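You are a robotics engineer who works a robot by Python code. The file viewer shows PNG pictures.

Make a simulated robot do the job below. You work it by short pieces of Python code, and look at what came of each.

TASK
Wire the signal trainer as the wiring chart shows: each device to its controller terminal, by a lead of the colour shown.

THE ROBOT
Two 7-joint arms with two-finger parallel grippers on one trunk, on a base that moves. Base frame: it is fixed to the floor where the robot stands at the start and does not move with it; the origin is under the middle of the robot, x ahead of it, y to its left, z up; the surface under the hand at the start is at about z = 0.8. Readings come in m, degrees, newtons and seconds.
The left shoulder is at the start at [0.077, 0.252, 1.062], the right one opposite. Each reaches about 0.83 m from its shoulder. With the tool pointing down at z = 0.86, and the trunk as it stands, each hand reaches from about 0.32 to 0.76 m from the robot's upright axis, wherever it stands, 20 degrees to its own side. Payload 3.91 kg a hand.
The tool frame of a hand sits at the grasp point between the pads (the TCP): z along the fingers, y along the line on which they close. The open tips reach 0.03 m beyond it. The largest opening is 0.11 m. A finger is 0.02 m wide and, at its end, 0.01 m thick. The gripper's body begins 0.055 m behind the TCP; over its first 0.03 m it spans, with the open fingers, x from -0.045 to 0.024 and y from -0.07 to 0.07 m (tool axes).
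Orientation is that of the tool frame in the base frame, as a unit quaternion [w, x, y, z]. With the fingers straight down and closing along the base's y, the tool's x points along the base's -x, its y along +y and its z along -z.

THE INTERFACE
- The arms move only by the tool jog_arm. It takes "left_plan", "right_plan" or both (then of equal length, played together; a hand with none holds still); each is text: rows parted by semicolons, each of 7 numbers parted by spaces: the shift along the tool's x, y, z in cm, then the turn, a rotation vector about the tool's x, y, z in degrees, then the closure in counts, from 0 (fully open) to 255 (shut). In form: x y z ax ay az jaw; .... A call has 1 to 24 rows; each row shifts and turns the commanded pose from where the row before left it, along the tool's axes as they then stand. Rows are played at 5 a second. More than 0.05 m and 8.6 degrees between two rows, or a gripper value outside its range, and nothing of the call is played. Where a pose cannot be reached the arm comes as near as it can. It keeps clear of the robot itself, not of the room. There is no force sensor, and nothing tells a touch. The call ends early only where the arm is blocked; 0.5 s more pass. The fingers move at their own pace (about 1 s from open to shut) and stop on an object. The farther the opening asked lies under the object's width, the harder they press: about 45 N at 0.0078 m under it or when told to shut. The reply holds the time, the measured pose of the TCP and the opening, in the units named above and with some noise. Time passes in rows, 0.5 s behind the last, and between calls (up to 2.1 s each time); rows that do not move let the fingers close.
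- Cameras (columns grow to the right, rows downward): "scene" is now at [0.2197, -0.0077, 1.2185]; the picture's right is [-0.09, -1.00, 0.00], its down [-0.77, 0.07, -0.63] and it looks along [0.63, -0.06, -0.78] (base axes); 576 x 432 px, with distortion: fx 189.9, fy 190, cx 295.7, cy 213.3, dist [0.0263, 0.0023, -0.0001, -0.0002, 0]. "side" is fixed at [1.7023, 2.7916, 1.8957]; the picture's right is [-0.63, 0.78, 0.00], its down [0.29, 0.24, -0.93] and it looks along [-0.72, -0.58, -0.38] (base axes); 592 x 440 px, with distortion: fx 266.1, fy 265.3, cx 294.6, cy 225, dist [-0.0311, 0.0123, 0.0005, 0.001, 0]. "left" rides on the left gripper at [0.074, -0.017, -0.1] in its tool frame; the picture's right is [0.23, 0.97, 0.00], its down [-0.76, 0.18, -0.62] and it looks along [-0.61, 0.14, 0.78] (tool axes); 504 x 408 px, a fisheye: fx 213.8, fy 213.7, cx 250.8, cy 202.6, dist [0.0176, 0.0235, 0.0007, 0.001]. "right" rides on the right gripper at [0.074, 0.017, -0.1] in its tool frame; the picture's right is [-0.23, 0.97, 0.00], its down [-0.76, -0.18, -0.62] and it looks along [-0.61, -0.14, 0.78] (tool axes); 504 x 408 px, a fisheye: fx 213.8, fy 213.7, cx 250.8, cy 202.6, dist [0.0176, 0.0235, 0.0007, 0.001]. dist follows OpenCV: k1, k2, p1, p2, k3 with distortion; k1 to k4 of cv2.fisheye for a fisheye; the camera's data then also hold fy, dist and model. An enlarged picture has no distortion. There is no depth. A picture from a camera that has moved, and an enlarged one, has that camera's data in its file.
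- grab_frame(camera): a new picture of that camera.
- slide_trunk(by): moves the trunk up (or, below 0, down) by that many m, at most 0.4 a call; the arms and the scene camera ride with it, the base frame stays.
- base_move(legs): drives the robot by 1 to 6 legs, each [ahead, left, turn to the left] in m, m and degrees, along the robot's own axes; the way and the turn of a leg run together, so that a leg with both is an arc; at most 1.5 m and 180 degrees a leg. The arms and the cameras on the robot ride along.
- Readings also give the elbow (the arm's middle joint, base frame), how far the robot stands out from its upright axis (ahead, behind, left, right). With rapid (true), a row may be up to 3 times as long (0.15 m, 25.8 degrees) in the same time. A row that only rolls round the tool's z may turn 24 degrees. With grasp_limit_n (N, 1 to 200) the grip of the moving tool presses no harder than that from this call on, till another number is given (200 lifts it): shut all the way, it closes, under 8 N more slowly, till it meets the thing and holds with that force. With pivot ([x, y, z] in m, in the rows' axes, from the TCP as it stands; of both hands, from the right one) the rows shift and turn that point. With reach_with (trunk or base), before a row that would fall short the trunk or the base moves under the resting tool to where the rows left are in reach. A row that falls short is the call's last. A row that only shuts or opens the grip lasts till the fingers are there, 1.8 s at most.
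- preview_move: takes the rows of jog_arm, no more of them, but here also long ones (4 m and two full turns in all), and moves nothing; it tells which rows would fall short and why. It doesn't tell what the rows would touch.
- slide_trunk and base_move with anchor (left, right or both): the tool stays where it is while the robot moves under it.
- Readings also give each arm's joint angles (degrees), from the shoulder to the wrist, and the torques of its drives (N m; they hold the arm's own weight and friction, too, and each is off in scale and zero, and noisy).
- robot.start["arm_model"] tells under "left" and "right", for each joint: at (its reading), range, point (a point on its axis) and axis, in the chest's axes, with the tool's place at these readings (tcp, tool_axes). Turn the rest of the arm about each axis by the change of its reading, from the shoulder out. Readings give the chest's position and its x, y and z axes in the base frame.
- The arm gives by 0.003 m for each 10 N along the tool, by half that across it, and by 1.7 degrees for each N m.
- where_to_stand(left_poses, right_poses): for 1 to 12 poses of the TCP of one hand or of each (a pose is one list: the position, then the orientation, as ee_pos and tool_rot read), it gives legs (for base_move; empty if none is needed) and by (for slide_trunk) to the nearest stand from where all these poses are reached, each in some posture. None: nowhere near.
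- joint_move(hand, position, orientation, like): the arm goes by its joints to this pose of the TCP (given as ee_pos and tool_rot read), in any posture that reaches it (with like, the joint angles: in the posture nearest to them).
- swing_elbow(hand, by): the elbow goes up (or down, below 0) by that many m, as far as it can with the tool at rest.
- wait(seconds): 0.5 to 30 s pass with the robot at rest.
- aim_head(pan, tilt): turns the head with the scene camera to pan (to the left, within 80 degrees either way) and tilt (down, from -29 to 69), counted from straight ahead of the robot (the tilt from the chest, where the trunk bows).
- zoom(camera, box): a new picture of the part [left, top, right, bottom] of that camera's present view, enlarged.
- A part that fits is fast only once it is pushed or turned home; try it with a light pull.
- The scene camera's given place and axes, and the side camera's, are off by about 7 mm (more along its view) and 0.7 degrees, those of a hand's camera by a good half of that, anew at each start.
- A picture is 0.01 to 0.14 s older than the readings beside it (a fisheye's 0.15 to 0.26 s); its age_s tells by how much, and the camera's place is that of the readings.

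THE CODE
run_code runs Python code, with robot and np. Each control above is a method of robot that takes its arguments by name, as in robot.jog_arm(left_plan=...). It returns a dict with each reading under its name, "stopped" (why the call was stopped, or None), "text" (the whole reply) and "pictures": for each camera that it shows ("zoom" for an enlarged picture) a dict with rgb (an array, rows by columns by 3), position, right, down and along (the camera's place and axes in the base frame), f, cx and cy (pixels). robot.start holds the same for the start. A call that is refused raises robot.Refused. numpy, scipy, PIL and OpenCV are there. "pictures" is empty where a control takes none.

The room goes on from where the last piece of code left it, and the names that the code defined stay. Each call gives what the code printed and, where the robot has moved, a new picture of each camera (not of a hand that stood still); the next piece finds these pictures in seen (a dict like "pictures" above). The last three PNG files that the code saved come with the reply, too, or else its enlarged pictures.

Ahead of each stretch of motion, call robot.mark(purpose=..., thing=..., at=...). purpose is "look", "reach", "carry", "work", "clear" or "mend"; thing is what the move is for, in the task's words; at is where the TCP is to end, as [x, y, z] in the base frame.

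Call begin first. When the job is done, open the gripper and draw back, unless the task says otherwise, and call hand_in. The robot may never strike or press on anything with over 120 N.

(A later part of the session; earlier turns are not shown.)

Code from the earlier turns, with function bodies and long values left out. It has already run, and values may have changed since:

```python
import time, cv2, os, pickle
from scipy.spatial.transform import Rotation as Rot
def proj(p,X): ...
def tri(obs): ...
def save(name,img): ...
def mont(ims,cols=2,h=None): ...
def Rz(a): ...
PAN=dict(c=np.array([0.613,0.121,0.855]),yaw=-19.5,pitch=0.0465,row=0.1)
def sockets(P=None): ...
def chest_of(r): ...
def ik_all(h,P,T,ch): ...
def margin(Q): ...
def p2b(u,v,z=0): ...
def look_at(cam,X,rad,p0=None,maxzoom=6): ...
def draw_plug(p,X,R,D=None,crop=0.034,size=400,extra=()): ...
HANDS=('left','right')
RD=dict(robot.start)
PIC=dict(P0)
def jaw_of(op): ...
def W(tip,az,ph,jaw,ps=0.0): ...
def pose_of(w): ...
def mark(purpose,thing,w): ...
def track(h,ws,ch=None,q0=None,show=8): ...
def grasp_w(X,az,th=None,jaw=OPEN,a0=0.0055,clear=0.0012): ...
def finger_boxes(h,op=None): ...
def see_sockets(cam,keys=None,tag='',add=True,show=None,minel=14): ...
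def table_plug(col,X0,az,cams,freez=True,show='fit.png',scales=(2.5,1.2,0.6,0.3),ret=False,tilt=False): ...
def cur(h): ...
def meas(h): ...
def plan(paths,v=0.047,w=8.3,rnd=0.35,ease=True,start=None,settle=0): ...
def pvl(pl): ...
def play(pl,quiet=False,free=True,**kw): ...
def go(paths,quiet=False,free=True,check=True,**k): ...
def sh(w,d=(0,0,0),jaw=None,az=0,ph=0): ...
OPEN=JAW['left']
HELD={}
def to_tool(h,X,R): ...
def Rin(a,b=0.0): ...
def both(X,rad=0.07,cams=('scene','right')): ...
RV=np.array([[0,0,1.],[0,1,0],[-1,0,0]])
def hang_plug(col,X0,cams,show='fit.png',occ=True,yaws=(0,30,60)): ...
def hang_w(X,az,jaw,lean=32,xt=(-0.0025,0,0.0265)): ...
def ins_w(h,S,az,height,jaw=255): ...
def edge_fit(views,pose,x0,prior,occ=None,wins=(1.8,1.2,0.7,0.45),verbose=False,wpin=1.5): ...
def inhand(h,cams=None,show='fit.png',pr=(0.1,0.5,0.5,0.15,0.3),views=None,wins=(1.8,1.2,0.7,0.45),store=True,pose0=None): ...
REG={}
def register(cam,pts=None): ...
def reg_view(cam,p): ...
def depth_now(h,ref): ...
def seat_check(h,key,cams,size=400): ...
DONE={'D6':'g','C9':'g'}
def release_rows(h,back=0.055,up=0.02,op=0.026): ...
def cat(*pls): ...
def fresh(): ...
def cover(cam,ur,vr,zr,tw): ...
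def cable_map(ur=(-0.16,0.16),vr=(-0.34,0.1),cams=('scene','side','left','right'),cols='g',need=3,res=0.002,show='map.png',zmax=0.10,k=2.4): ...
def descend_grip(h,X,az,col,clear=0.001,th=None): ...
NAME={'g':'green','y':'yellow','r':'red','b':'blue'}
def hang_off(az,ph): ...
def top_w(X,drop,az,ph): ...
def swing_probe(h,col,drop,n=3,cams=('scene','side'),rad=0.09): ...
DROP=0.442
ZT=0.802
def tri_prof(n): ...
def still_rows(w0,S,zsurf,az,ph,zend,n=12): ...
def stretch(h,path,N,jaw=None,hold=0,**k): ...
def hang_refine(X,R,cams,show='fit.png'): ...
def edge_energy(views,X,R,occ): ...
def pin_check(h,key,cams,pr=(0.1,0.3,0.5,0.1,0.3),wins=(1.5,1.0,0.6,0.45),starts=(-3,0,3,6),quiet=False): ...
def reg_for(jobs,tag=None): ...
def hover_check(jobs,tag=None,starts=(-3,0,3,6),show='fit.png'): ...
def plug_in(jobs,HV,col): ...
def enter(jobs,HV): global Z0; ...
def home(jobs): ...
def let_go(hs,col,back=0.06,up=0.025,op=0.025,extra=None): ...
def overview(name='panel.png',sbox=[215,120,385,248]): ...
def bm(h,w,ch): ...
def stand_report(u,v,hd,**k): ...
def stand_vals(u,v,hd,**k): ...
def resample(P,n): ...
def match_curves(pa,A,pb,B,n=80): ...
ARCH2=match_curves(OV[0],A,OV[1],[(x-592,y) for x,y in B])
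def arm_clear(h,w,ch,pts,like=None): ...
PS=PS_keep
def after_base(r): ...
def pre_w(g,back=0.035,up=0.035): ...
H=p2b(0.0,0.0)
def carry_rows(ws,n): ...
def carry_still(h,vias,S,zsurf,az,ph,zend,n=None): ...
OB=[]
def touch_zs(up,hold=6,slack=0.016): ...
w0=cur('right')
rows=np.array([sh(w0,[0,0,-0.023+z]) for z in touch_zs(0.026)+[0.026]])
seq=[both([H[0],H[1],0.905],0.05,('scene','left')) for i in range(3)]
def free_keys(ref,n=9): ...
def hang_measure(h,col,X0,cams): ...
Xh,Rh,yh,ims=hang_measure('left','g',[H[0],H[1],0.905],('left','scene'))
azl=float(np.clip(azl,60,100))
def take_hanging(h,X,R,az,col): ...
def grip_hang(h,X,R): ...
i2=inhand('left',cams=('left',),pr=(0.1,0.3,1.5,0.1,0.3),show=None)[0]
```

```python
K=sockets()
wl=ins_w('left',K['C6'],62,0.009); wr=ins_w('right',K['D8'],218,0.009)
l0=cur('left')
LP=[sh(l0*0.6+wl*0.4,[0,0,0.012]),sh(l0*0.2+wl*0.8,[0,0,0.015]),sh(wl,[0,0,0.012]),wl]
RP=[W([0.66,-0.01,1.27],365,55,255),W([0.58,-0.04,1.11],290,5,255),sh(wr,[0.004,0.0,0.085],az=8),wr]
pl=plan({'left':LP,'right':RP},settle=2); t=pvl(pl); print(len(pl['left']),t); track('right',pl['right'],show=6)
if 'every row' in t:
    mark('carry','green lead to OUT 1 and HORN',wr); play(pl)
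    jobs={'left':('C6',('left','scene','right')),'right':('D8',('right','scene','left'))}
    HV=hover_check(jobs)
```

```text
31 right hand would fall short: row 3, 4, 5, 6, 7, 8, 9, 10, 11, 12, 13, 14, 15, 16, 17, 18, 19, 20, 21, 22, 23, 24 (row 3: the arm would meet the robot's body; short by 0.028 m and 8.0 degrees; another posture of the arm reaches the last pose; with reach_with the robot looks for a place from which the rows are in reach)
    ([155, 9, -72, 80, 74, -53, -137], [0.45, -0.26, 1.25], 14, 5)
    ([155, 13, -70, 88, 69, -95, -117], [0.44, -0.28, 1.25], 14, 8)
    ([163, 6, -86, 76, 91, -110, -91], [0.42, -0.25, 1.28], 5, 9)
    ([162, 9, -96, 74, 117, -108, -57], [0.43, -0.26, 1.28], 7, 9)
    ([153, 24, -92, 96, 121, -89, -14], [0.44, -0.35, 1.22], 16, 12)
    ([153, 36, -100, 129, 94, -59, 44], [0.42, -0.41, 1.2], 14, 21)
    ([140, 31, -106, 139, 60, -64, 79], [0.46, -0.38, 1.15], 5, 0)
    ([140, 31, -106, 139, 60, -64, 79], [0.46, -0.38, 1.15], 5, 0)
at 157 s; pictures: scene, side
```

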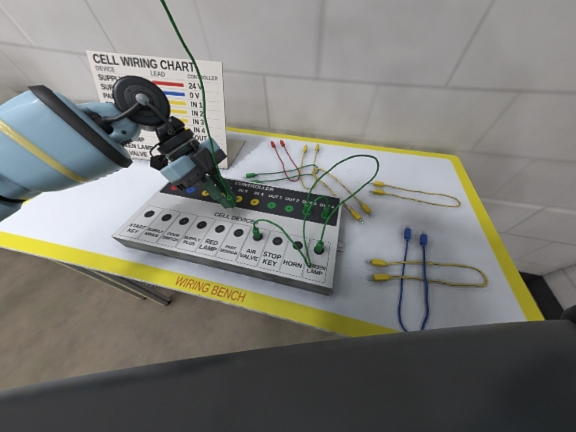

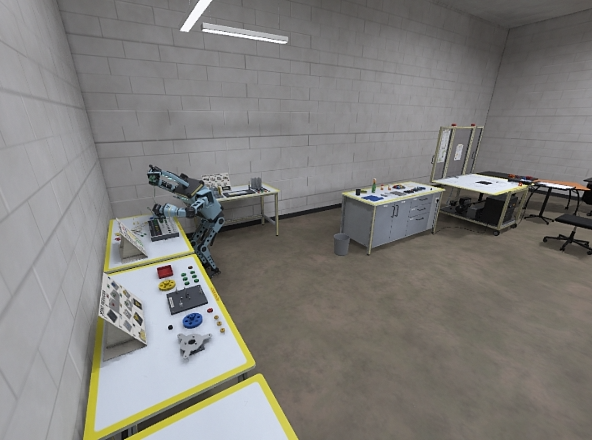

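```python
def model_margin(h,ws,ch=None):
    ch=ch or chest_of(RD); q=np.array(RD[h+'_joint angles'],float); worst=99
    for w in ws:
        Q,E=ik_all(h,*pose_of(w),ch)
        if not len(Q): return -99
        m=margin(Q); d=np.linalg.norm(Q-q,axis=1); i=np.argmin(d+2.0*np.maximum(0,15-m)); q=Q[i]; worst=min(worst,m[i]-max(0,d[i]-45))
    return worst
def search(make,h,n=60,tries=14,seed=0,check=None,**k):
    """make(rng)->paths; rank by the model, ask the preview"""
    global PS
    rng=np.random.default_rng(seed); C=[]; keep=PS; PS=np.radians(np.arange(-180,180,6.0))
    for i in range(n):
        paths=make(rng); pl=plan(paths,**k)
        if check and not check(pl): continue
        C.append((min(model_margin(h,pl[h][::2]),14)-0.6*len(pl[h]),paths,pl))
    PS=keep; C.sort(key=lambda c:-c[0])
    for i,(sc,paths,pl) in enumerate(C[:tries]):
        t=pvl(pl)
        if 'every row' in t: print('try',i,'of',len(C),'rows',len(pl[h]),'margin %.0f'%(sc+0.6*len(pl[h]))); [print('   ',w.round(2)) for w in paths[h]]; return pl
        print('   no:',t[:140])
    return None
def slack_ok(pl,lim=0.43):
    d=np.linalg.norm(pl['left'][:,:3]-pl['right'][:,:3],axis=1); d0=np.linalg.norm(cur('left')[:3]-cur('right')[:3])
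    return (d<=max(d0,lim)+0.001).all() and (d[4:]<lim).all()
def clear_of(pl,h,pts,r=0.045):
    for w in pl[h]:
        P,T=pose_of(w); seg=np.linspace(w[:3],P-0.19*T[:,2],8); rad=np.interp(np.arange(8),[0,2,3,7],[0.03,0.035,0.07,0.06])
        if (np.linalg.norm(seg[:,None]-pts[None],axis=2).min(1)<rad*r/0.045).any(): return False
    return True
wr=ins_w('right',K['D8'],234,0.009); U=lambda r,a,b:r.uniform(a,b)
mk=lambda r:{'left':LP,'right':[W([U(r,.62,.72),U(r,-.06,.12),U(r,1.13,1.26)],U(r,370,410),U(r,50,78),255),W([U(r,.55,.66),U(r,-.12,0),U(r,1.04,1.12)],U(r,290,335),U(r,0,35),255),sh(wr,[0.004,0.0,0.085],az=8),wr]}
pl=search(mk,'right',check=lambda pl:slack_ok(pl) and clear_of({'right':pl['right'][:-8]},'right',ARCH2),settle=2)
```

```text
try 0 of 60 rows 29 margin 7
    [  0.7   -0.02   1.24 372.34  59.41   0.   255.  ]
    [  0.57  -0.07   1.1  300.38   1.82   0.   255.  ]
    [  0.52  -0.02   0.97 242.   -34.02   0.37 255.  ]
    [  0.51  -0.02   0.88 234.   -34.02   0.37 255.  ]
at 157 s; pictures: scene, side
```

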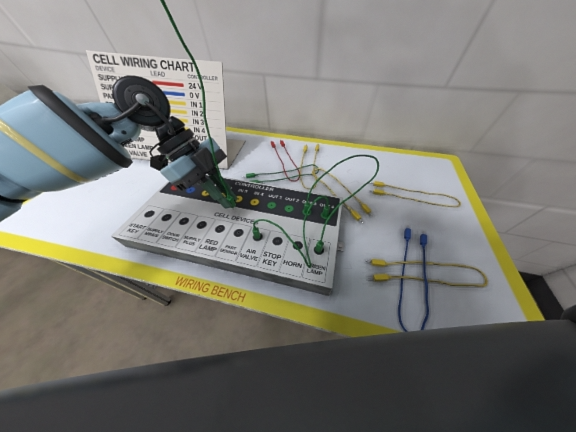

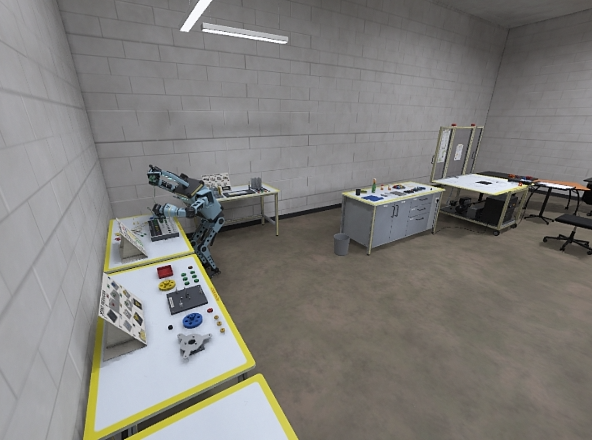

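```python
mark('carry','green lead to OUT 1 and HORN',wr); play(pl)
jobs={'left':('C6',('left','scene','right')),'right':('D8',('right','scene','left'))}
HV=hover_check(jobs)
```

```text
left tip [0.6405 0.04   0.8837] ang [ 62.05 -33.22  -1.21] open 0.0118 q [115, 24, -76, 78, -70, 84, 115] elbow z 1.0238
right tip [ 0.5107 -0.0183  0.8819] ang [234.29 -33.81   0.1 ] open 0.0117 q [131, 39, -97, 137, 67, -61, 51] elbow z 1.0952
t 163.3 chest [0.1551, 0.0154, 1.0699] base [0.0995, 0.0145, -0.1]
left miss mm [ 1.3 -0.5  1.5] deg [ 0.05  0.03 -0.15] off [-0.4  1.2 -1.1]
right miss mm [-1.2 -2.2 -1.3] deg [ 0.29  0.21 -0.26] off [0.4 2.1 1.9]
left sees 6 sockets, mean offset mm [-0.18 -0.86] spread [0.24 0.22]
left registered: shift [-0.22  0.51 -0.14] turn [ 0.04 -0.04  0.01]
right sees 3 sockets, mean offset mm [-1.   -1.74] spread [0.68 0.38]
right registered: shift [-0.77 -0.05  1.01] turn [ 0.06 -0.03  0.04]
scene sees 7 sockets, mean offset mm [ 0.1  -0.04] spread [0.02 0.05]
scene registered: shift [-0.03  0.1  -0.09] turn [-0.   -0.   -0.01]
   start 0 score 1.36 [0.57 0.7  0.09] in tool [-1.61 -0.07 25.33] angle 31.6
left C6 pin - socket mm [ 0.93 -0.49  9.68] axis [-0.013 -0.024 -1.   ]
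   start 0 score 2.22 [0.77 0.69 0.76] in tool [-5.66 -0.01 28.49] angle 34.4
right D8 pin - socket mm [-2.13 -2.01  8.95] axis [-0.    -0.012 -1.   ]
at 163 s; pictures: scene, right, left, side, fit.png
```

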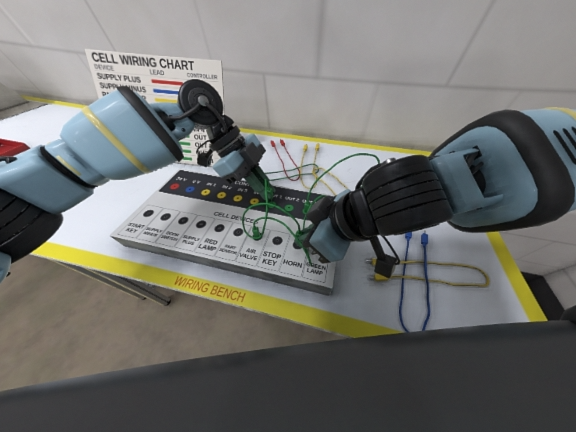

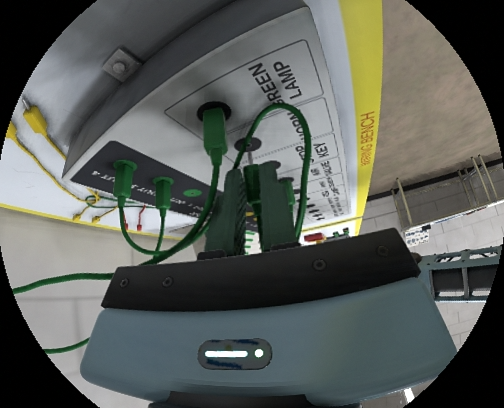

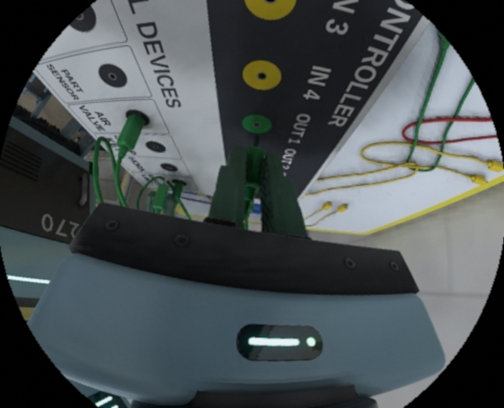

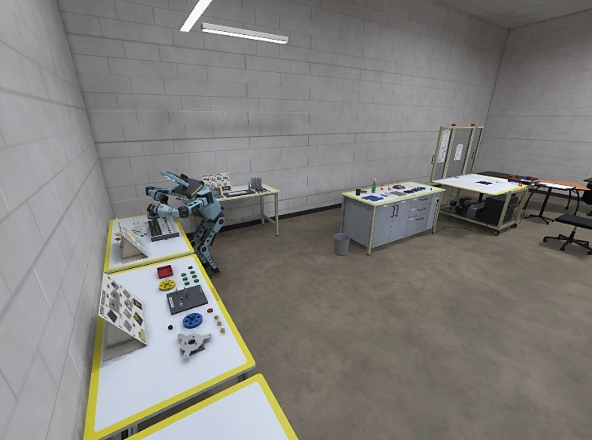

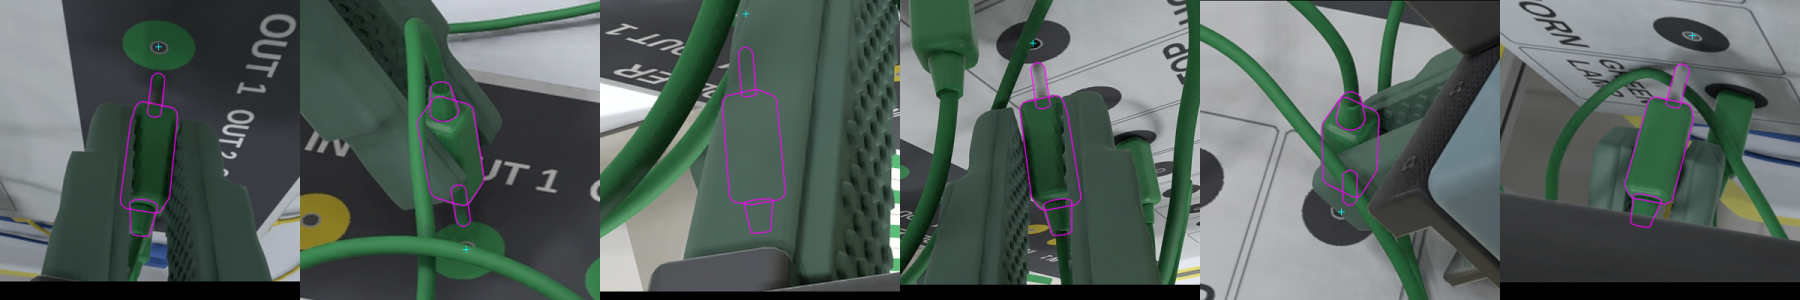

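```python
jobs={'left':('C6',('left','scene')),'right':('D8',('right','scene','left'))}
HV['left']=pin_check('left','C6',('left','scene'),starts=(0,),quiet=True)[:2]
plug_in(jobs,HV,'g')
```

```text
start 0 score 1.29 [0.59 0.7 ] in tool [-1.93 -0.19 25.15] angle 31.9
left C6 pin - socket mm [ 0.89 -0.51 10.  ] axis [-0.008 -0.022 -1.   ]
left sees 6 sockets, mean offset mm [ 0.13 -0.86] spread [0.35 0.38]
left registered: shift [0.31 1.32 0.38] turn [-0.11 -0.08 -0.1 ]
right sees 3 sockets, mean offset mm [0.04 0.09] spread [0.36 0.29]
right registered: shift [-0.93 -0.82  0.43] turn [-0.03 -0.02  0.01]
scene sees 8 sockets, mean offset mm [-0.03 -0.09] spread [0.02 0.04]
scene registered: shift [ 0.05  0.12 -0.07] turn [-0. -0. -0.]
   start 0 score 1.34 [0.62 0.73] in tool [-2.48 -0.03 25.41] angle 32.2
left C6 pin - socket mm [ 0.11 -0.07  2.01] axis [ 0.003  0.002 -1.   ]
   start 0 score 2.05 [0.8  0.64 0.61] in tool [-5.5  -0.05 28.64] angle 34.2
right D8 pin - socket mm [ 0.97 -0.14  2.2 ] axis [-0.002  0.002 -1.   ]
entered {'left': np.float64(4.88), 'right': np.float64(2.47)} {'left': array([-0.48,  0.16]), 'right': array([-0.95, -1.38])}
pushed {'left': np.float64(12.32), 'right': np.float64(13.48)}
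left sees 6 sockets, mean offset mm [-2.17 -2.53] spread [0.5  0.56]
left registered: shift [ 1.33  1.83 -0.5 ] turn [ 0.01 -0.06 -0.04]
right sees 1 sockets, mean offset mm [-0.8  -1.32] spread [0. 0.]
right registered: shift [-0.21  0.56  0.29] turn [ 0.02 -0.01  0.03]
scene sees 7 sockets, mean offset mm [ 0.07 -0.14] spread [0.02 0.05]
scene registered: shift [ 0.01  0.18 -0.11] turn [ 0. -0. -0.]
left C6 front face - socket mm [-0.11 -0.24 -0.21] change [ 0.18  0.28 -0.25 -0.39  0.06  0.05] err 0.10
right D8 front face - socket mm [0.24 0.08 0.29] change [-0.71 -0.55  0.31  0.9  -0.27  0.91] err 0.13
at 167 s; pictures: scene, right, left, side, hover.png, fit.png
```

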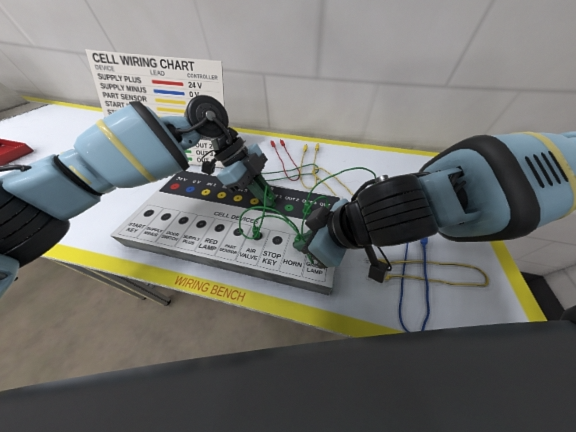

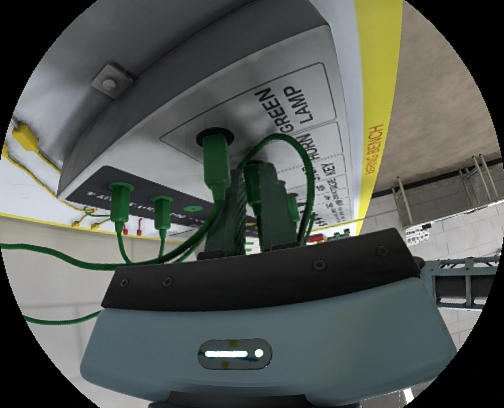

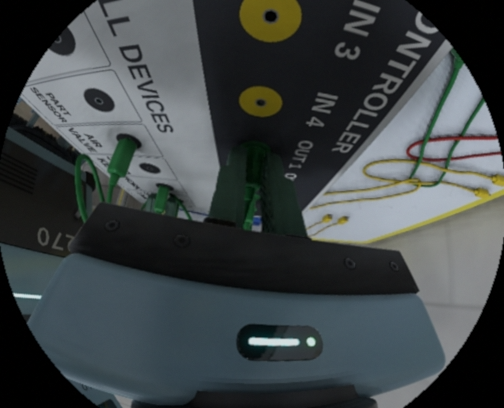

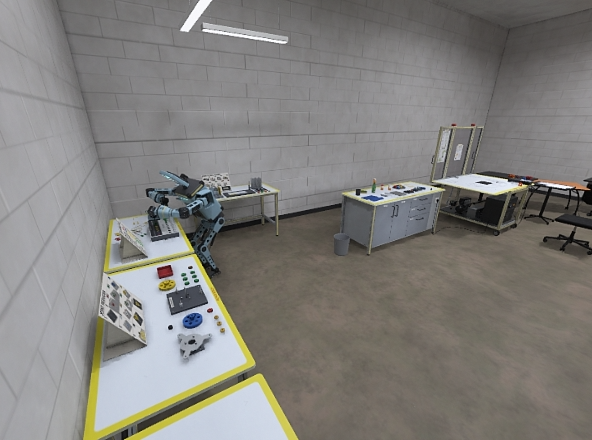

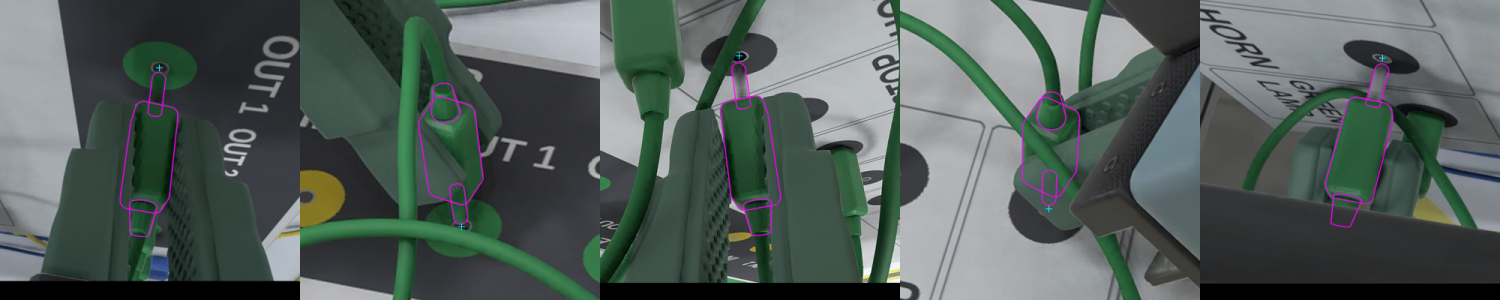

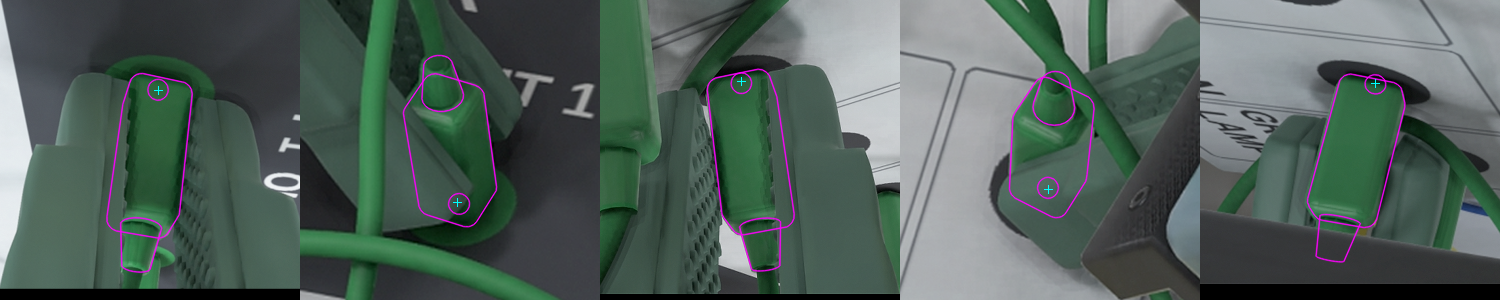

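```python
DONE.update(C6='g',D8='g')
let_go(HANDS,'g',back=0.065,up=0.008,op=0.023,extra={'left':[0.0,0.03,0.06],'right':[0.0,-0.03,0.07]})
OV=overview(sbox=[205,130,385,280])
```

```text
left tip [0.6555 0.1001 0.9844] ang [ 61.98 -32.17  -1.14] open 0.0228 q [124, 27, -72, 73, -64, 96, 114] elbow z 1.0765
right tip [ 0.4915 -0.076   0.9939] ang [234.15 -34.4   -0.1 ] open 0.0229 q [144, 52, -86, 140, 94, -65, 38] elbow z 1.1466
t 169.2 chest [0.1554, 0.0138, 1.0709] base [0.0995, 0.0145, -0.1]
left miss mm [ 1.1 -0.5  0.8] deg [-0.17 -0.24 -0.24] off [-1.2  1.9 -0.9]
right miss mm [-0.3 -0.5  1.7] deg [-0.22 -0.14  0.  ] off [-0.4  1.7 -1. ]
at 170 s; pictures: scene, right, left, side, panel.png
```

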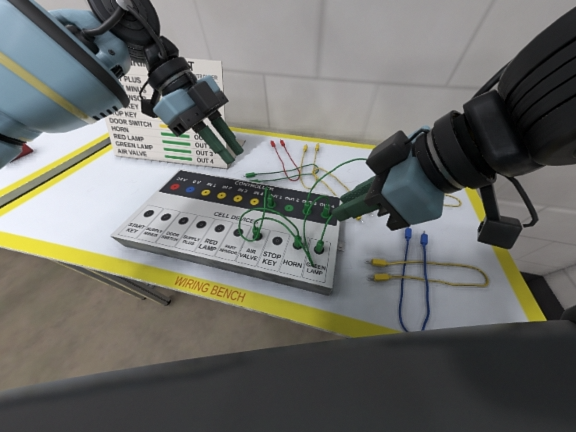

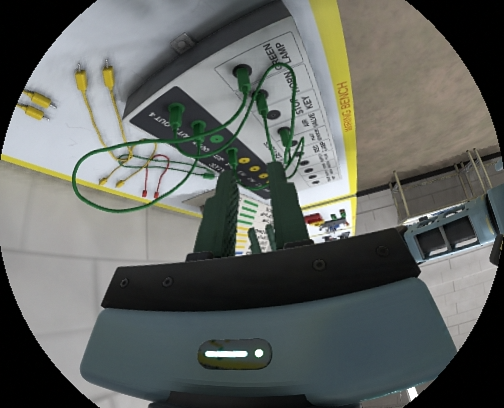

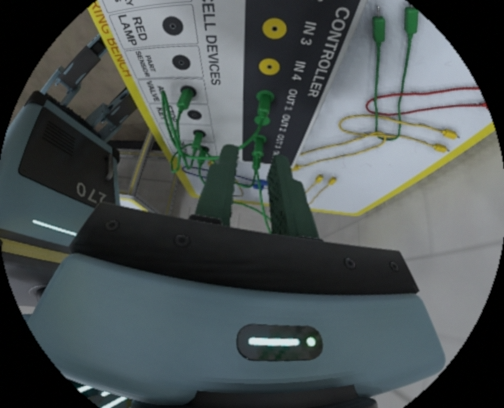

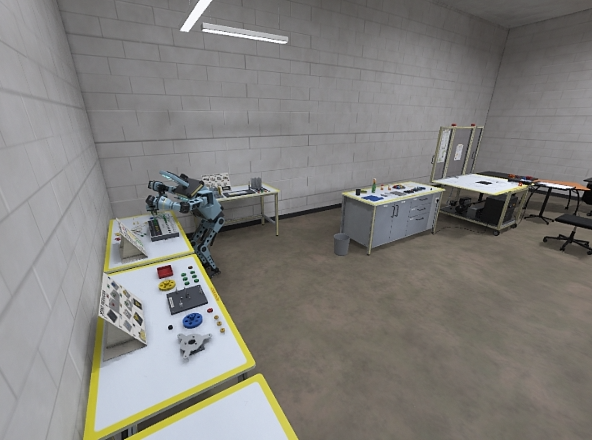

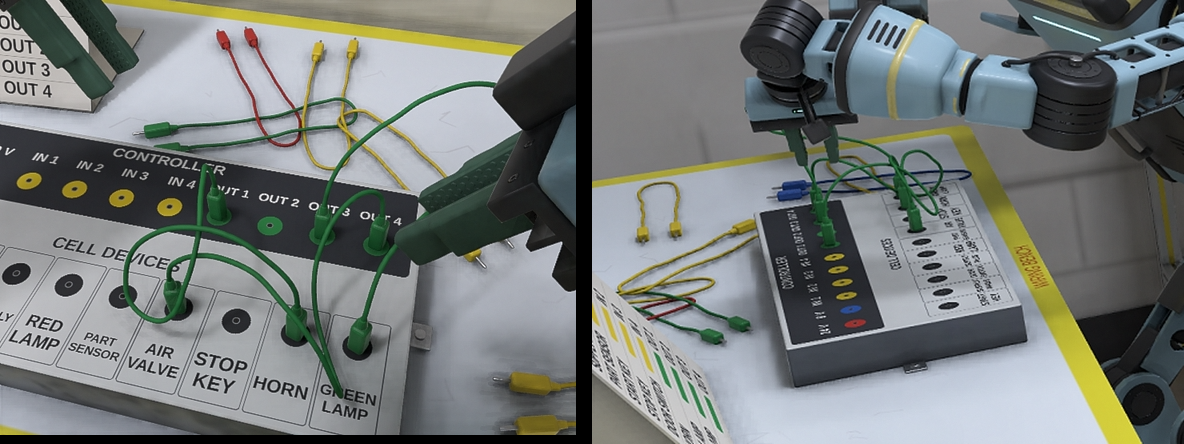

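```python
X,az=np.array([0.7035,-0.2855,0.8075]),69.5
H=p2b(0.008,0.02)
def lift_path(g,X2,a_top,a_mid=None,zend=0.93):
    top=top_w([X2[0],X2[1],zend],DROP,a_top,78); a_mid=(g[3]+a_top)/2 if a_mid is None else a_mid
    mid=W([(g[0]+top[0])/2,(g[1]+top[1])/2,1.04],a_mid,67,255)
    return [sh(g,[0,0,0.06],255),mid,top]
def try_chain(h,paths,**k):
    """preview a long chain by its waypoints, cut into at most 24 rows"""
    pl=plan({h:paths},**k); return pvl(pl),pl
for a in(az,az+360):
    g=grasp_w(X,a,jaw=OPEN); pre=pre_w(g)
    m1=W([0.50,-0.24,1.03],234+(a-234)*0.2,-15,OPEN); m2=W([0.62,-0.36,0.98],234+(a-234)*0.68,35,OPEN)
    t,pl=try_chain('right',[m1,m2,pre,g]); print(a,len(pl['right']),t[:200]); track('right',pl['right'],show=4)
    for at in((400,415,430) if a>360 else (60,75,90)):
        ch_=[m1,m2,pre,g,g]+lift_path(g,[0.732,-0.32],at)+[top_w([0.75,-0.02,0.94],DROP,at,78),top_w([H[0],H[1],0.88],DROP,at,78)]
        print('   ',at,try_chain('right',ch_)[0][:150])
```

```text
69.5 25 every row is in reach
    ([143, 53, -83, 139, 96, -70, 40], [0.38, -0.49, 1.14], 4, 5)
    ([147, 60, -85, 121, 109, -102, 55], [0.34, -0.51, 1.14], 13, 6)
    ([151, 54, -107, 87, 124, -105, 67], [0.37, -0.49, 1.16], 9, 8)
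    ([143, 55, -120, 66, 149, -91, 80], [0.38, -0.5, 1.12], 15, 7)
    ([104, 62, -88, 78, 147, -50, 95], [0.35, -0.52, 1.0], 16, 6)
    ([104, 62, -88, 78, 147, -50, 95], [0.35, -0.52, 1.0], 16, 6)
    60 right hand would fall short: row 24 (row 24: joint 1, 7 at its end (1 is at the shoulder); short by 0.048 m and 1.0 degrees; another posture of the ar
    75 right hand would fall short: row 19, 20 (row 19: the arm is stretched; short by 0.034 m and 1.0 degrees; another posture of the arm reaches the last p
    90 right hand would fall short: row 18, 19, 20, 21, 22 (row 18: the arm is stretched; short by 0.045 m and 2.0 degrees; another posture of the arm reache
429.5 28 right hand would fall short: row 19, 20, 21, 22, 23, 24 (row 19: joint 7 at its end (1 is at the shoulder); short by 0.012 m and 5.0 degrees; another posture of the arm reaches the last pose; with rea
    ([144, 55, -86, 138, 100, -66, 29], [0.37, -0.49, 1.14], 6, 11)
    ([150, 60, -91, 113, 117, -101, -52], [0.34, -0.51, 1.15], 13, 13)
    ([151, 66, -98, 120, 89, -94, -108], [0.32, -0.53, 1.14], 18, 11)
    ([11, 139, -9, 115, 35, 14, -99], [0.29, -0.46, 1.28], 7, 205)
    ([-37, 133, 24, 78, 26, 49, -122], [0.4, -0.47, 1.12], 14, 6)
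    400 right hand would fall short: row 11, 12, 13, 14, 15, 16, 17, 18, 19, 20, 21 (row 11: joint 7 at its end (1 is at the shoulder); short by 0.009 m and 4
    415 right hand would fall short: row 11, 12, 13, 14, 15, 16, 17, 18, 19, 20, 21, 22 (row 11: joint 7 at its end (1 is at the shoulder); short by 0.009 m a
    430 right hand would fall short: row 11, 12, 13, 14, 15, 16, 17, 18, 19, 20, 21, 22, 23, 24 (row 11: joint 7 at its end (1 is at the shoulder); short by 0
at 170 s; pictures: scene, side
```

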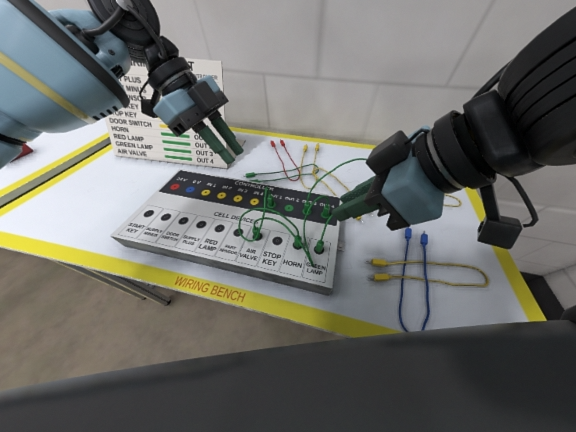

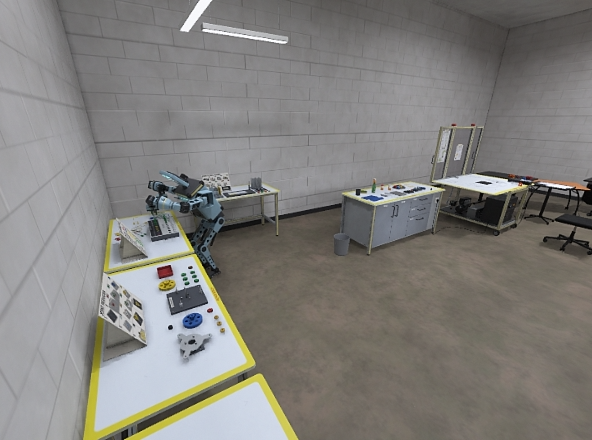

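```python
g=grasp_w(X,az,jaw=OPEN); pre=pre_w(g); m1=W([0.50,-0.24,1.04],200,-15,OPEN); m2=W([0.62,-0.36,0.98],122,35,OPEN)
for at,av,ae in((55,68,82),(50,62,75),(58,72,88)):
    ch_=[m1,m2,pre,g,g]+lift_path(g,[0.725,-0.315],at,zend=0.91)+[top_w([0.74,-0.02,0.93],DROP,av,78),top_w([H[0],H[1],0.87],DROP,ae,78)]
    print(at,av,ae,try_chain('right',ch_)[0][:150])
lw=W([H[0]+0.012,H[1]+0.09,0.93],80,-32,jaw_of(0.05))
mark('reach','plug of a yellow lead',g)
go({'right':[m1,m2,pre],'left':[W([0.655,0.16,0.98],68,-32,lw[6]),W([0.645,0.21,0.95],76,-32,lw[6]),lw]},settle=2)
X,az=table_plug('y',X,az,('scene','right'))
```

```text
55 68 82 every row is in reach
50 62 75 every row is in reach
58 72 88 every row is in reach
right tip [ 0.6935 -0.3127  0.8447] ang [69.65 59.99  0.35] open 0.0267 q [113, 67, -94, 80, 151, -55, 95] elbow z 1.0239
left tip [0.6418 0.2309 0.9295] ang [ 79.93 -31.77   0.11] open 0.0496 q [117, 50, -71, 89, -66, 89, 121] elbow z 1.0419
t 175.4 chest [0.156, 0.0155, 1.0672] base [0.0995, 0.0145, -0.1]
right miss mm [ 0.3  0.4 -1.2] deg [ 0.15 -0.01  0.35] off [-0.8  1.4  0.3]
left miss mm [-0.1 -0.1 -0.5] deg [-0.07  0.23  0.11] off [-1.2  2.1 -0.5]
plug y [ 0.7014 -0.2853  0.8075] az 69.4 tilt [-0. -0.] [350, 323] err 0.09
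at 175 s; pictures: scene, right, left, side, fit.png
```

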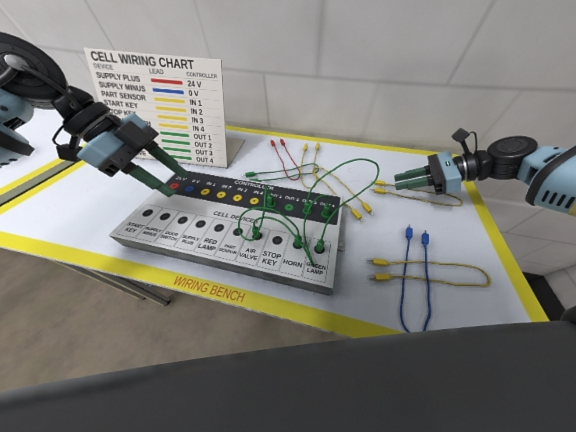

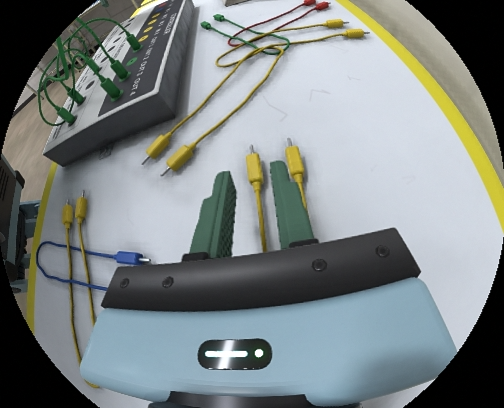

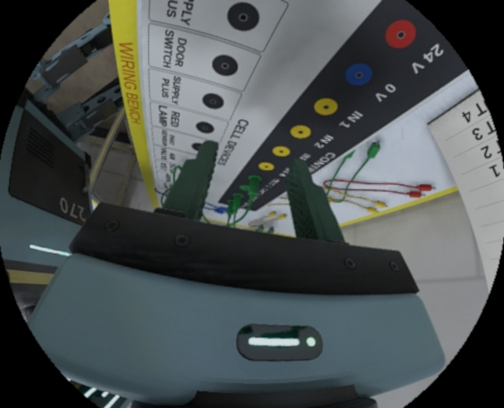

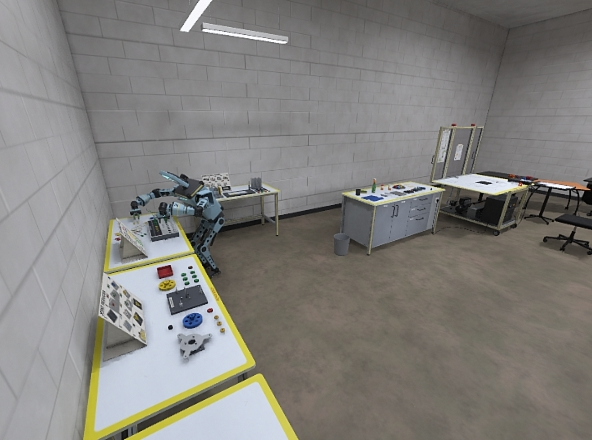

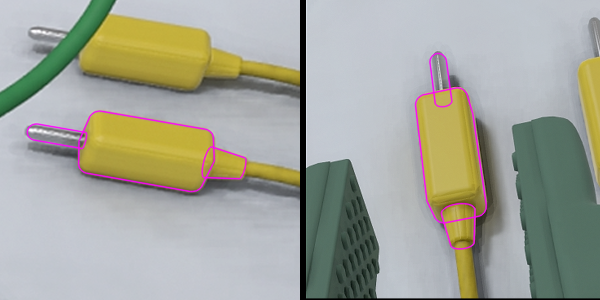

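```python
DROP=0.445
def lift_rows(h,X2,a_top,zend=0.92,a_mid=None,via=None):
    g=cur(h); wt=top_w([X2[0],X2[1],ZT+0.028],DROP,a_top,78); a_mid=(g[3]+a_top)/2 if a_mid is None else a_mid
    mid=via if via is not None else W([g[0]*0.3+wt[0]*0.7,g[1]*0.3+wt[1]*0.7,1.03],a_mid,68,255)
    A=plan({h:[sh(g,[0,0,0.06],255),mid,sh(wt,[0,0,-0.075])]},v=0.045,ease=False)[h]
    zs=[-0.05,-0.034,-0.022,-0.014,-0.008,-0.004,-0.001,0.003,0.012]; up=zend-ZT-0.028; m=int(np.ceil((up-0.012)/0.035))
    return np.vstack([[(g+A[0])/2],A,[sh(wt,[0,0,z]) for z in zs+list(0.012+(up-0.012)*np.arange(1,m+1)/m)]])
if descend_grip('right',X,az,'y'):
    rows=lift_rows('right',[0.738,-0.29],52); rows[:,6]=255; t=pvl({'right':rows}); print(len(rows),t)
    if 'every row' in t:
        mark('carry','yellow lead',rows[-1]); play({'right':rows})
        Xh=swing_probe('right','y',DROP,n=2,cams=('side','scene'))
```

```text
right tip [ 0.7036 -0.2811  0.8109] ang [69.27 60.15 -0.22] open 0.0267 q [103, 62, -87, 79, 147, -50, 95] elbow z 1.0037
t 176.7 chest [0.1569, 0.0156, 1.0708] base [0.0995, 0.0145, -0.1]
right miss mm [ 0.2 -0.9  0.1] deg [-0.17  0.15 -0.22] off [-0.9  2.3  0.2]
grip right 0.0119 plug in tool [-5.3  0.  28.1] angle 29.8
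22 every row is in reach
right tip [ 0.7707 -0.2447  1.3643] ang [52.11 77.83 -0.44] open 0.0119 q [154, 40, -78, 48, 133, -65, 146] elbow z 1.2128
t 182.2 chest [0.1538, 0.0147, 1.0725] base [0.0995, 0.0145, -0.1]
right miss mm [-3.6 -1.1 -0.7] deg [ 0.11 -0.17 -0.44] off [2.7 3.4 0.8]
hangs at [ 0.7334 -0.293   0.9204] expected [ 0.7345 -0.2912  0.9193] drop 0.444 scatter mm [14.  11.9  8.4  8.5]
at 184 s; pictures: scene, right, side, sw.png
```

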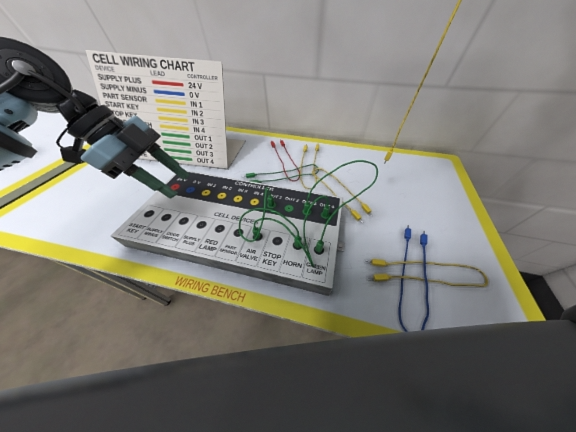

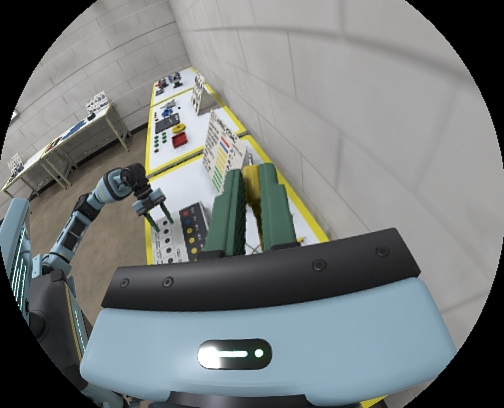

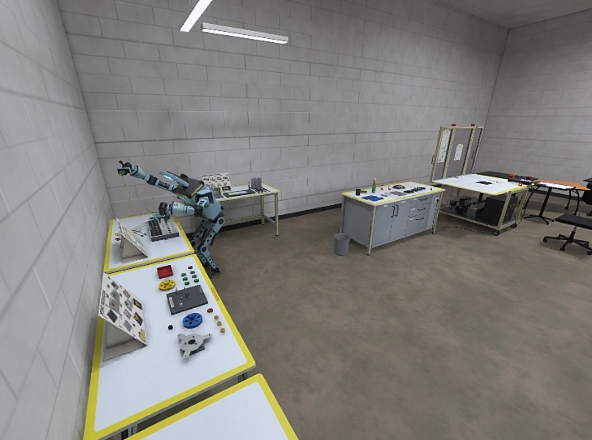

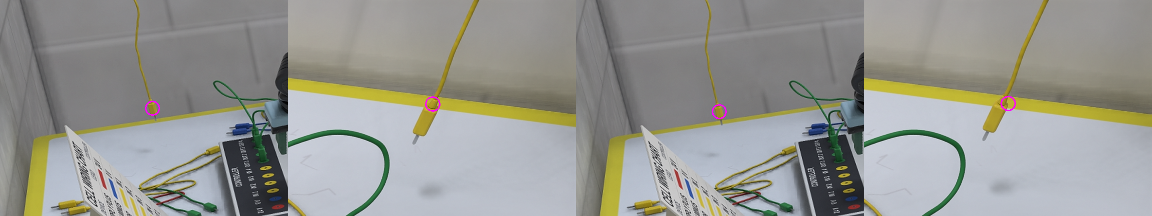

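```python
def still_rows(w0,S,zsurf,az,ph,zend,n=0,hold=4):
    wt=top_w([S[0],S[1],zsurf+0.028],DROP,az,ph); up=zend-zsurf-0.028
    return np.array([sh(wt,[0,0,z]) for z in touch_zs(up,hold=hold,slack=0.015)+[up]])
DROP=0.447
Rr=carry_still('right',[top_w([0.76,0.0,0.935],DROP,64,78)],H+[0.008,0.005,0],PAN['c'][2],78,78,0.905)
pl={'right':Rr}; t=pvl(pl); print(len(Rr),t,np.linalg.norm(np.diff(Rr[:,:3],axis=0),axis=1).max())
if 'every row' in t:
    mark('carry','yellow lead',Rr[-1]); play(pl)
    seq=[both([H[0],H[1],0.905],0.05,('scene','left')) for i in range(2)]
    save('sw.png',mont([cv2.resize(v['rgb'],(300,int(300*v['rgb'].shape[0]/v['rgb'].shape[1]))) for V in seq for v in V],4))
```

```text
31 every row is in reach 0.04916240640962514
right tip [0.6536 0.2057 1.3531] ang [77.86 78.08  0.15] open 0.0119 q [154, 3, -78, 54, 136, -44, 158] elbow z 1.244
t 191.2 chest [0.1557, 0.0144, 1.0703] base [0.0995, 0.0145, -0.1]
right miss mm [3.4 1.9 1.1] deg [-0.14  0.08  0.15] off [-0.6  1.5 -0.2]
at 192 s; pictures: scene, right, side, sw.png
```

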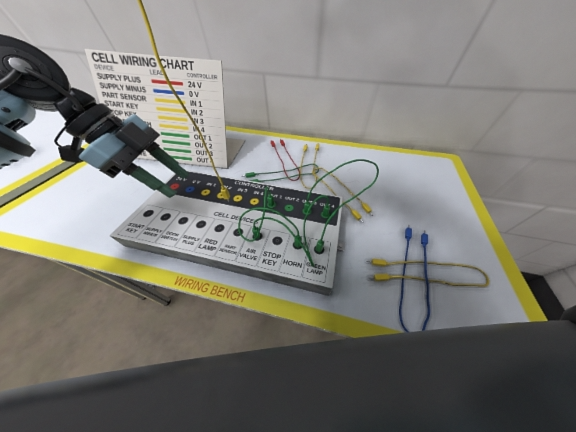

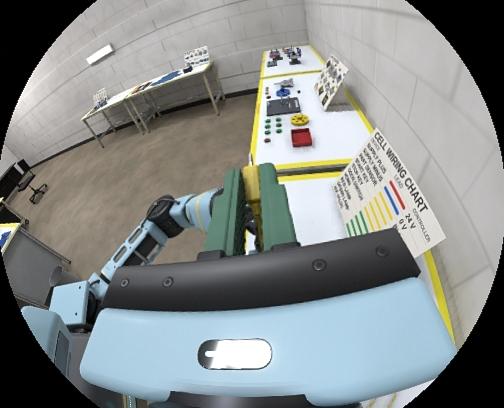

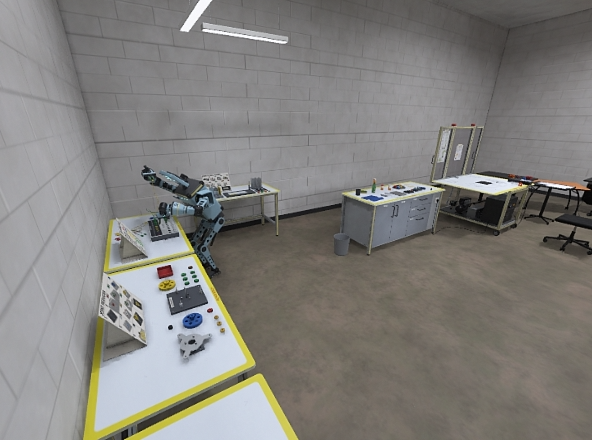

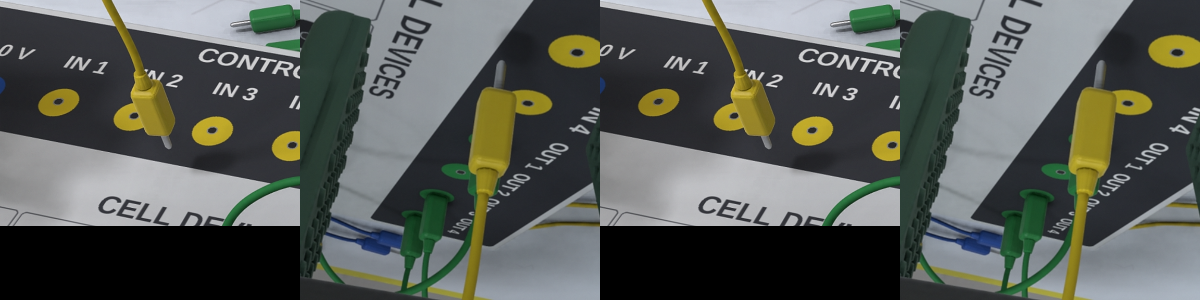

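```python
def hang_measure(h,col,X0,cams,yaws=(0,22,45,67)):
    """pose of the hanging plug, from a close first guess, in the frame that this hand's readings use"""
    X0=np.array(X0,float)
    for c in cams:
        if c!='side': register(c,see_sockets(c,keys=free_keys(X0,7),add=False))
    V=[reg_view(c,look_at(c,X0,0.042 if c!='side' else 0.07,PIC[c])) for c in cams]; O=[o for o in finger_boxes('left')+finger_boxes('right') if np.linalg.norm(o.mean(0)-X0)<0.15]
    best=None
    for y0 in yaws:
        pose=lambda x:(X0+x[:3]/1e3,Rot.from_euler('zxy',[y0+x[3],x[4],x[5]],degrees=True).as_matrix()@RV)
        x,n,e=edge_fit(V,pose,np.zeros(6),lambda x:x*np.array([0.05,0.05,0.05,0.02,0.06,0.06]),occ=O,wins=(2.5,1.5,1.0,0.6))
        X,R=pose(x); en=edge_energy(V,X,R,O)
        if best is None or sum(en)>sum(best[0]): best=(en,X,R)
    en,X,R=best; yaw=np.degrees(np.arctan2(R[1,1],R[0,1]))%90; ims=[draw_plug(p,X,R,size=300) for p in V]; save('fit.png',mont(ims,len(ims)))
    dp,dR,c=REG[h]; Xr=c+dR.T@(X-c-dp); print('plug',X,'for this hand',Xr,'yaw %.0f'%yaw,'axis',R[:,0].round(3),'score',np.round(en,2))
    return Xr,R,yaw,ims,min(en)
def pick2(V,pts,w=300):
    return tri([(p,np.array(uv)*p['rgb'].shape[1]/w) for p,uv in zip(V,pts)])
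X0,e=pick2(seq[-1],[(153,106),(192,130)]); print(X0,e)
Xh,Rh,yh,ims,sc=hang_measure('left','y',X0,('left','scene'))
def best_az(yaw,lo,hi,pref):
    c=[yaw+90*k for k in range(-4,6)]; a=min(c,key=lambda a:abs(np.clip(a,lo,hi)-a)*3+abs(a-pref)*0.2); return float(np.clip(a,lo,hi))
if sc>0.6:
    azl=best_az(yh,58,100,75); print(azl); take_hanging('left',Xh,Rh,azl,'y')
    i2=inhand('left',cams=('left',),pr=(0.1,0.3,1.5,0.1,0.3),show=None)[0]; save('fit.png',mont(ims+i2,3))
```

```text
[0.6431 0.146  0.8973] [0.0008492154105689522, 0.0008492154105689858]
left sees 7 sockets, mean offset mm [-0.07  0.08] spread [0.25 0.3 ]
left registered: shift [-0.02  0.91  0.71] turn [-0.01 -0.09 -0.03]
scene sees 6 sockets, mean offset mm [ 0.04 -0.1 ] spread [0.02 0.05]
scene registered: shift [-0.07  0.02 -0.09] turn [ 0.   -0.01  0.01]
plug [0.6428 0.1456 0.8973] for this hand [0.6427 0.1447 0.8966] yaw 73 axis [-0.008 -0.004 -1.   ] score [0.94 0.91]
73.07964681767032
miss [-1.2  0.1 -0.6]
grip left 0.0118 plug in tool [-2.1  0.  24.9] angle 31.8
in hand left [-2.84 -0.18 24.7 ] angle 29.7 change [-0.55 -0.57 -0.18 -2.09  0.72] [[68, 11, 34]] err 0.13
at 194 s; pictures: scene, left, side, fit.png
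```

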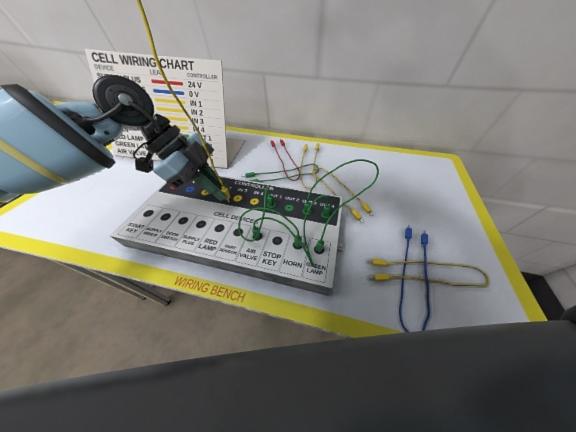

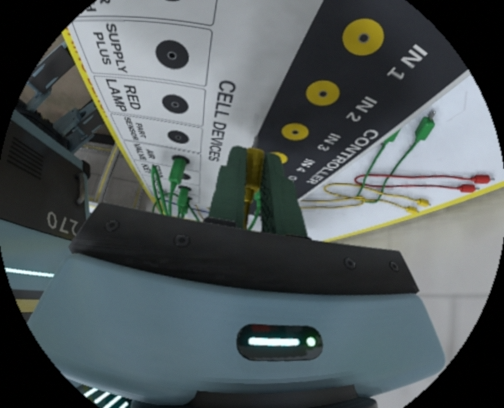

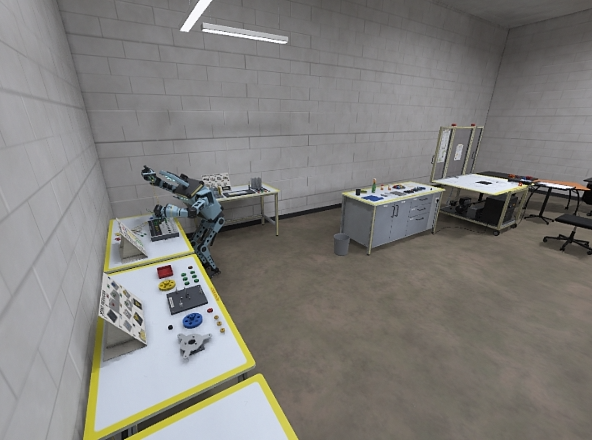

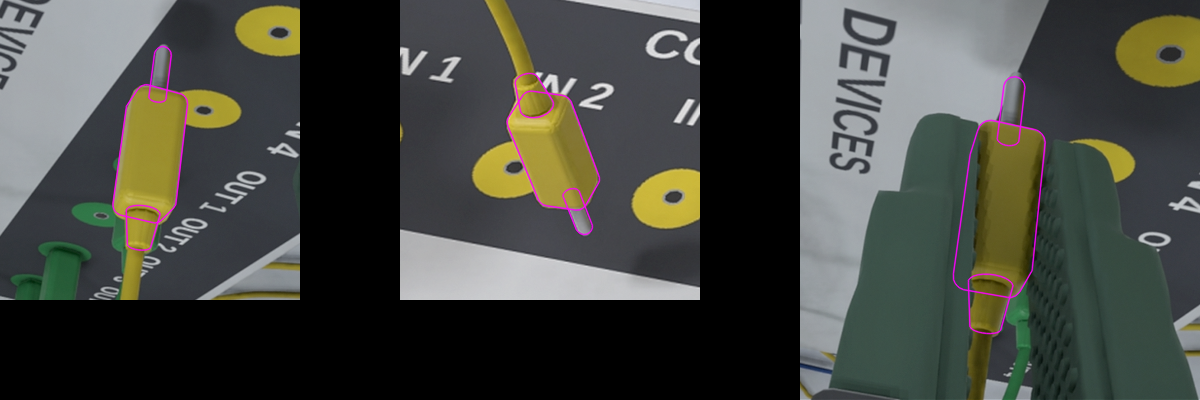

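```python
wl=ins_w('left',K['C4'],62,0.009); wr=ins_w('right',K['D7'],228,0.009); l0=cur('left')
LP=[sh(l0*0.6+wl*0.4,[0,0,0.008]),sh(l0*0.2+wl*0.8,[0,0,0.012]),sh(wl,[0,0,0.008]),wl]
mk=lambda r:{'left':LP,'right':[W([U(r,.60,.70),U(r,-.02,.13),U(r,1.13,1.26)],U(r,95,125),U(r,35,62),255),W([U(r,.54,.63),U(r,-.06,.04),U(r,1.04,1.10)],U(r,160,200),U(r,-20,8),255),sh(wr,[0.002,0.0,0.095],az=-6),wr]}
pl=search(mk,'right',check=lambda pl:slack_ok(pl,0.44) and clear_of({'right':pl['right'][:-8]},'right',ARCH2),settle=2)
if pl:
    mark('carry','yellow lead to IN 3 and STOP KEY',wr); play(pl)
    jobs={'left':('C4',('left','scene')),'right':('D7',('right','scene','left'))}
    HV=hover_check(jobs)
```

```text
try 0 of 60 rows 27 margin 12
    [  0.64   0.05   1.16 105.68  41.02   0.   255.  ]
    [  0.57   0.03   1.07 175.43  -2.89   0.   255.  ]
    [  0.53   0.03   0.98 222.   -29.85   0.   255.  ]
    [  0.53   0.03   0.88 228.   -29.85   0.   255.  ]
left tip [0.6708 0.1299 0.8831] ang [ 62.19 -29.68  -0.58] open 0.0118 q [116, 30, -76, 73, -70, 90, 106] elbow z 1.0321
right tip [0.5286 0.0279 0.8829] ang [227.98 -29.72  -0.11] open 0.0119 q [131, 27, -95, 128, 70, -67, 59] elbow z 1.0993
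t 200.5 chest [0.1557, 0.0154, 1.0701] base [0.0995, 0.0145, -0.1]
left miss mm [0.  0.  1.5] deg [0.19 0.01 0.14] off [ 0.2  1.9 -1.5]
right miss mm [ 1.1 -0.2 -0.3] deg [-0.02  0.13 -0.11] off [-1.8  1.7  0. ]
left sees 6 sockets, mean offset mm [-2.13 -1.4 ] spread [0.42 0.37]
left registered: shift [ 1.27  0.7  -0.65] turn [ 0.01 -0.09 -0.07]
right sees 6 sockets, mean offset mm [-0.2  -0.55] spread [0.21 0.67]
right registered: shift [-0.66 -0.82  0.51] turn [ 0.03 -0.02  0.04]
scene sees 7 sockets, mean offset mm [ 0.03 -0.15] spread [0.05 0.06]
scene registered: shift [-0.15  0.06 -0.09] turn [ 0.01 -0.02  0.01]
   start 0 score 1.65 [0.76 0.89] in tool [-3.38 -0.   25.7 ] angle 31.8
left C4 pin - socket mm [1.42 0.81 9.21] axis [ 0.015  0.035 -0.999]
   start 0 score 1.24 [0.73 0.16 0.38] in tool [-5.33 -0.37 27.65] angle 30.6
right D7 pin - socket mm [ 0.04 -1.33  9.68] axis [-0.019 -0.002 -1.   ]
at 201 s; pictures: scene, right, left, side, fit.png
```

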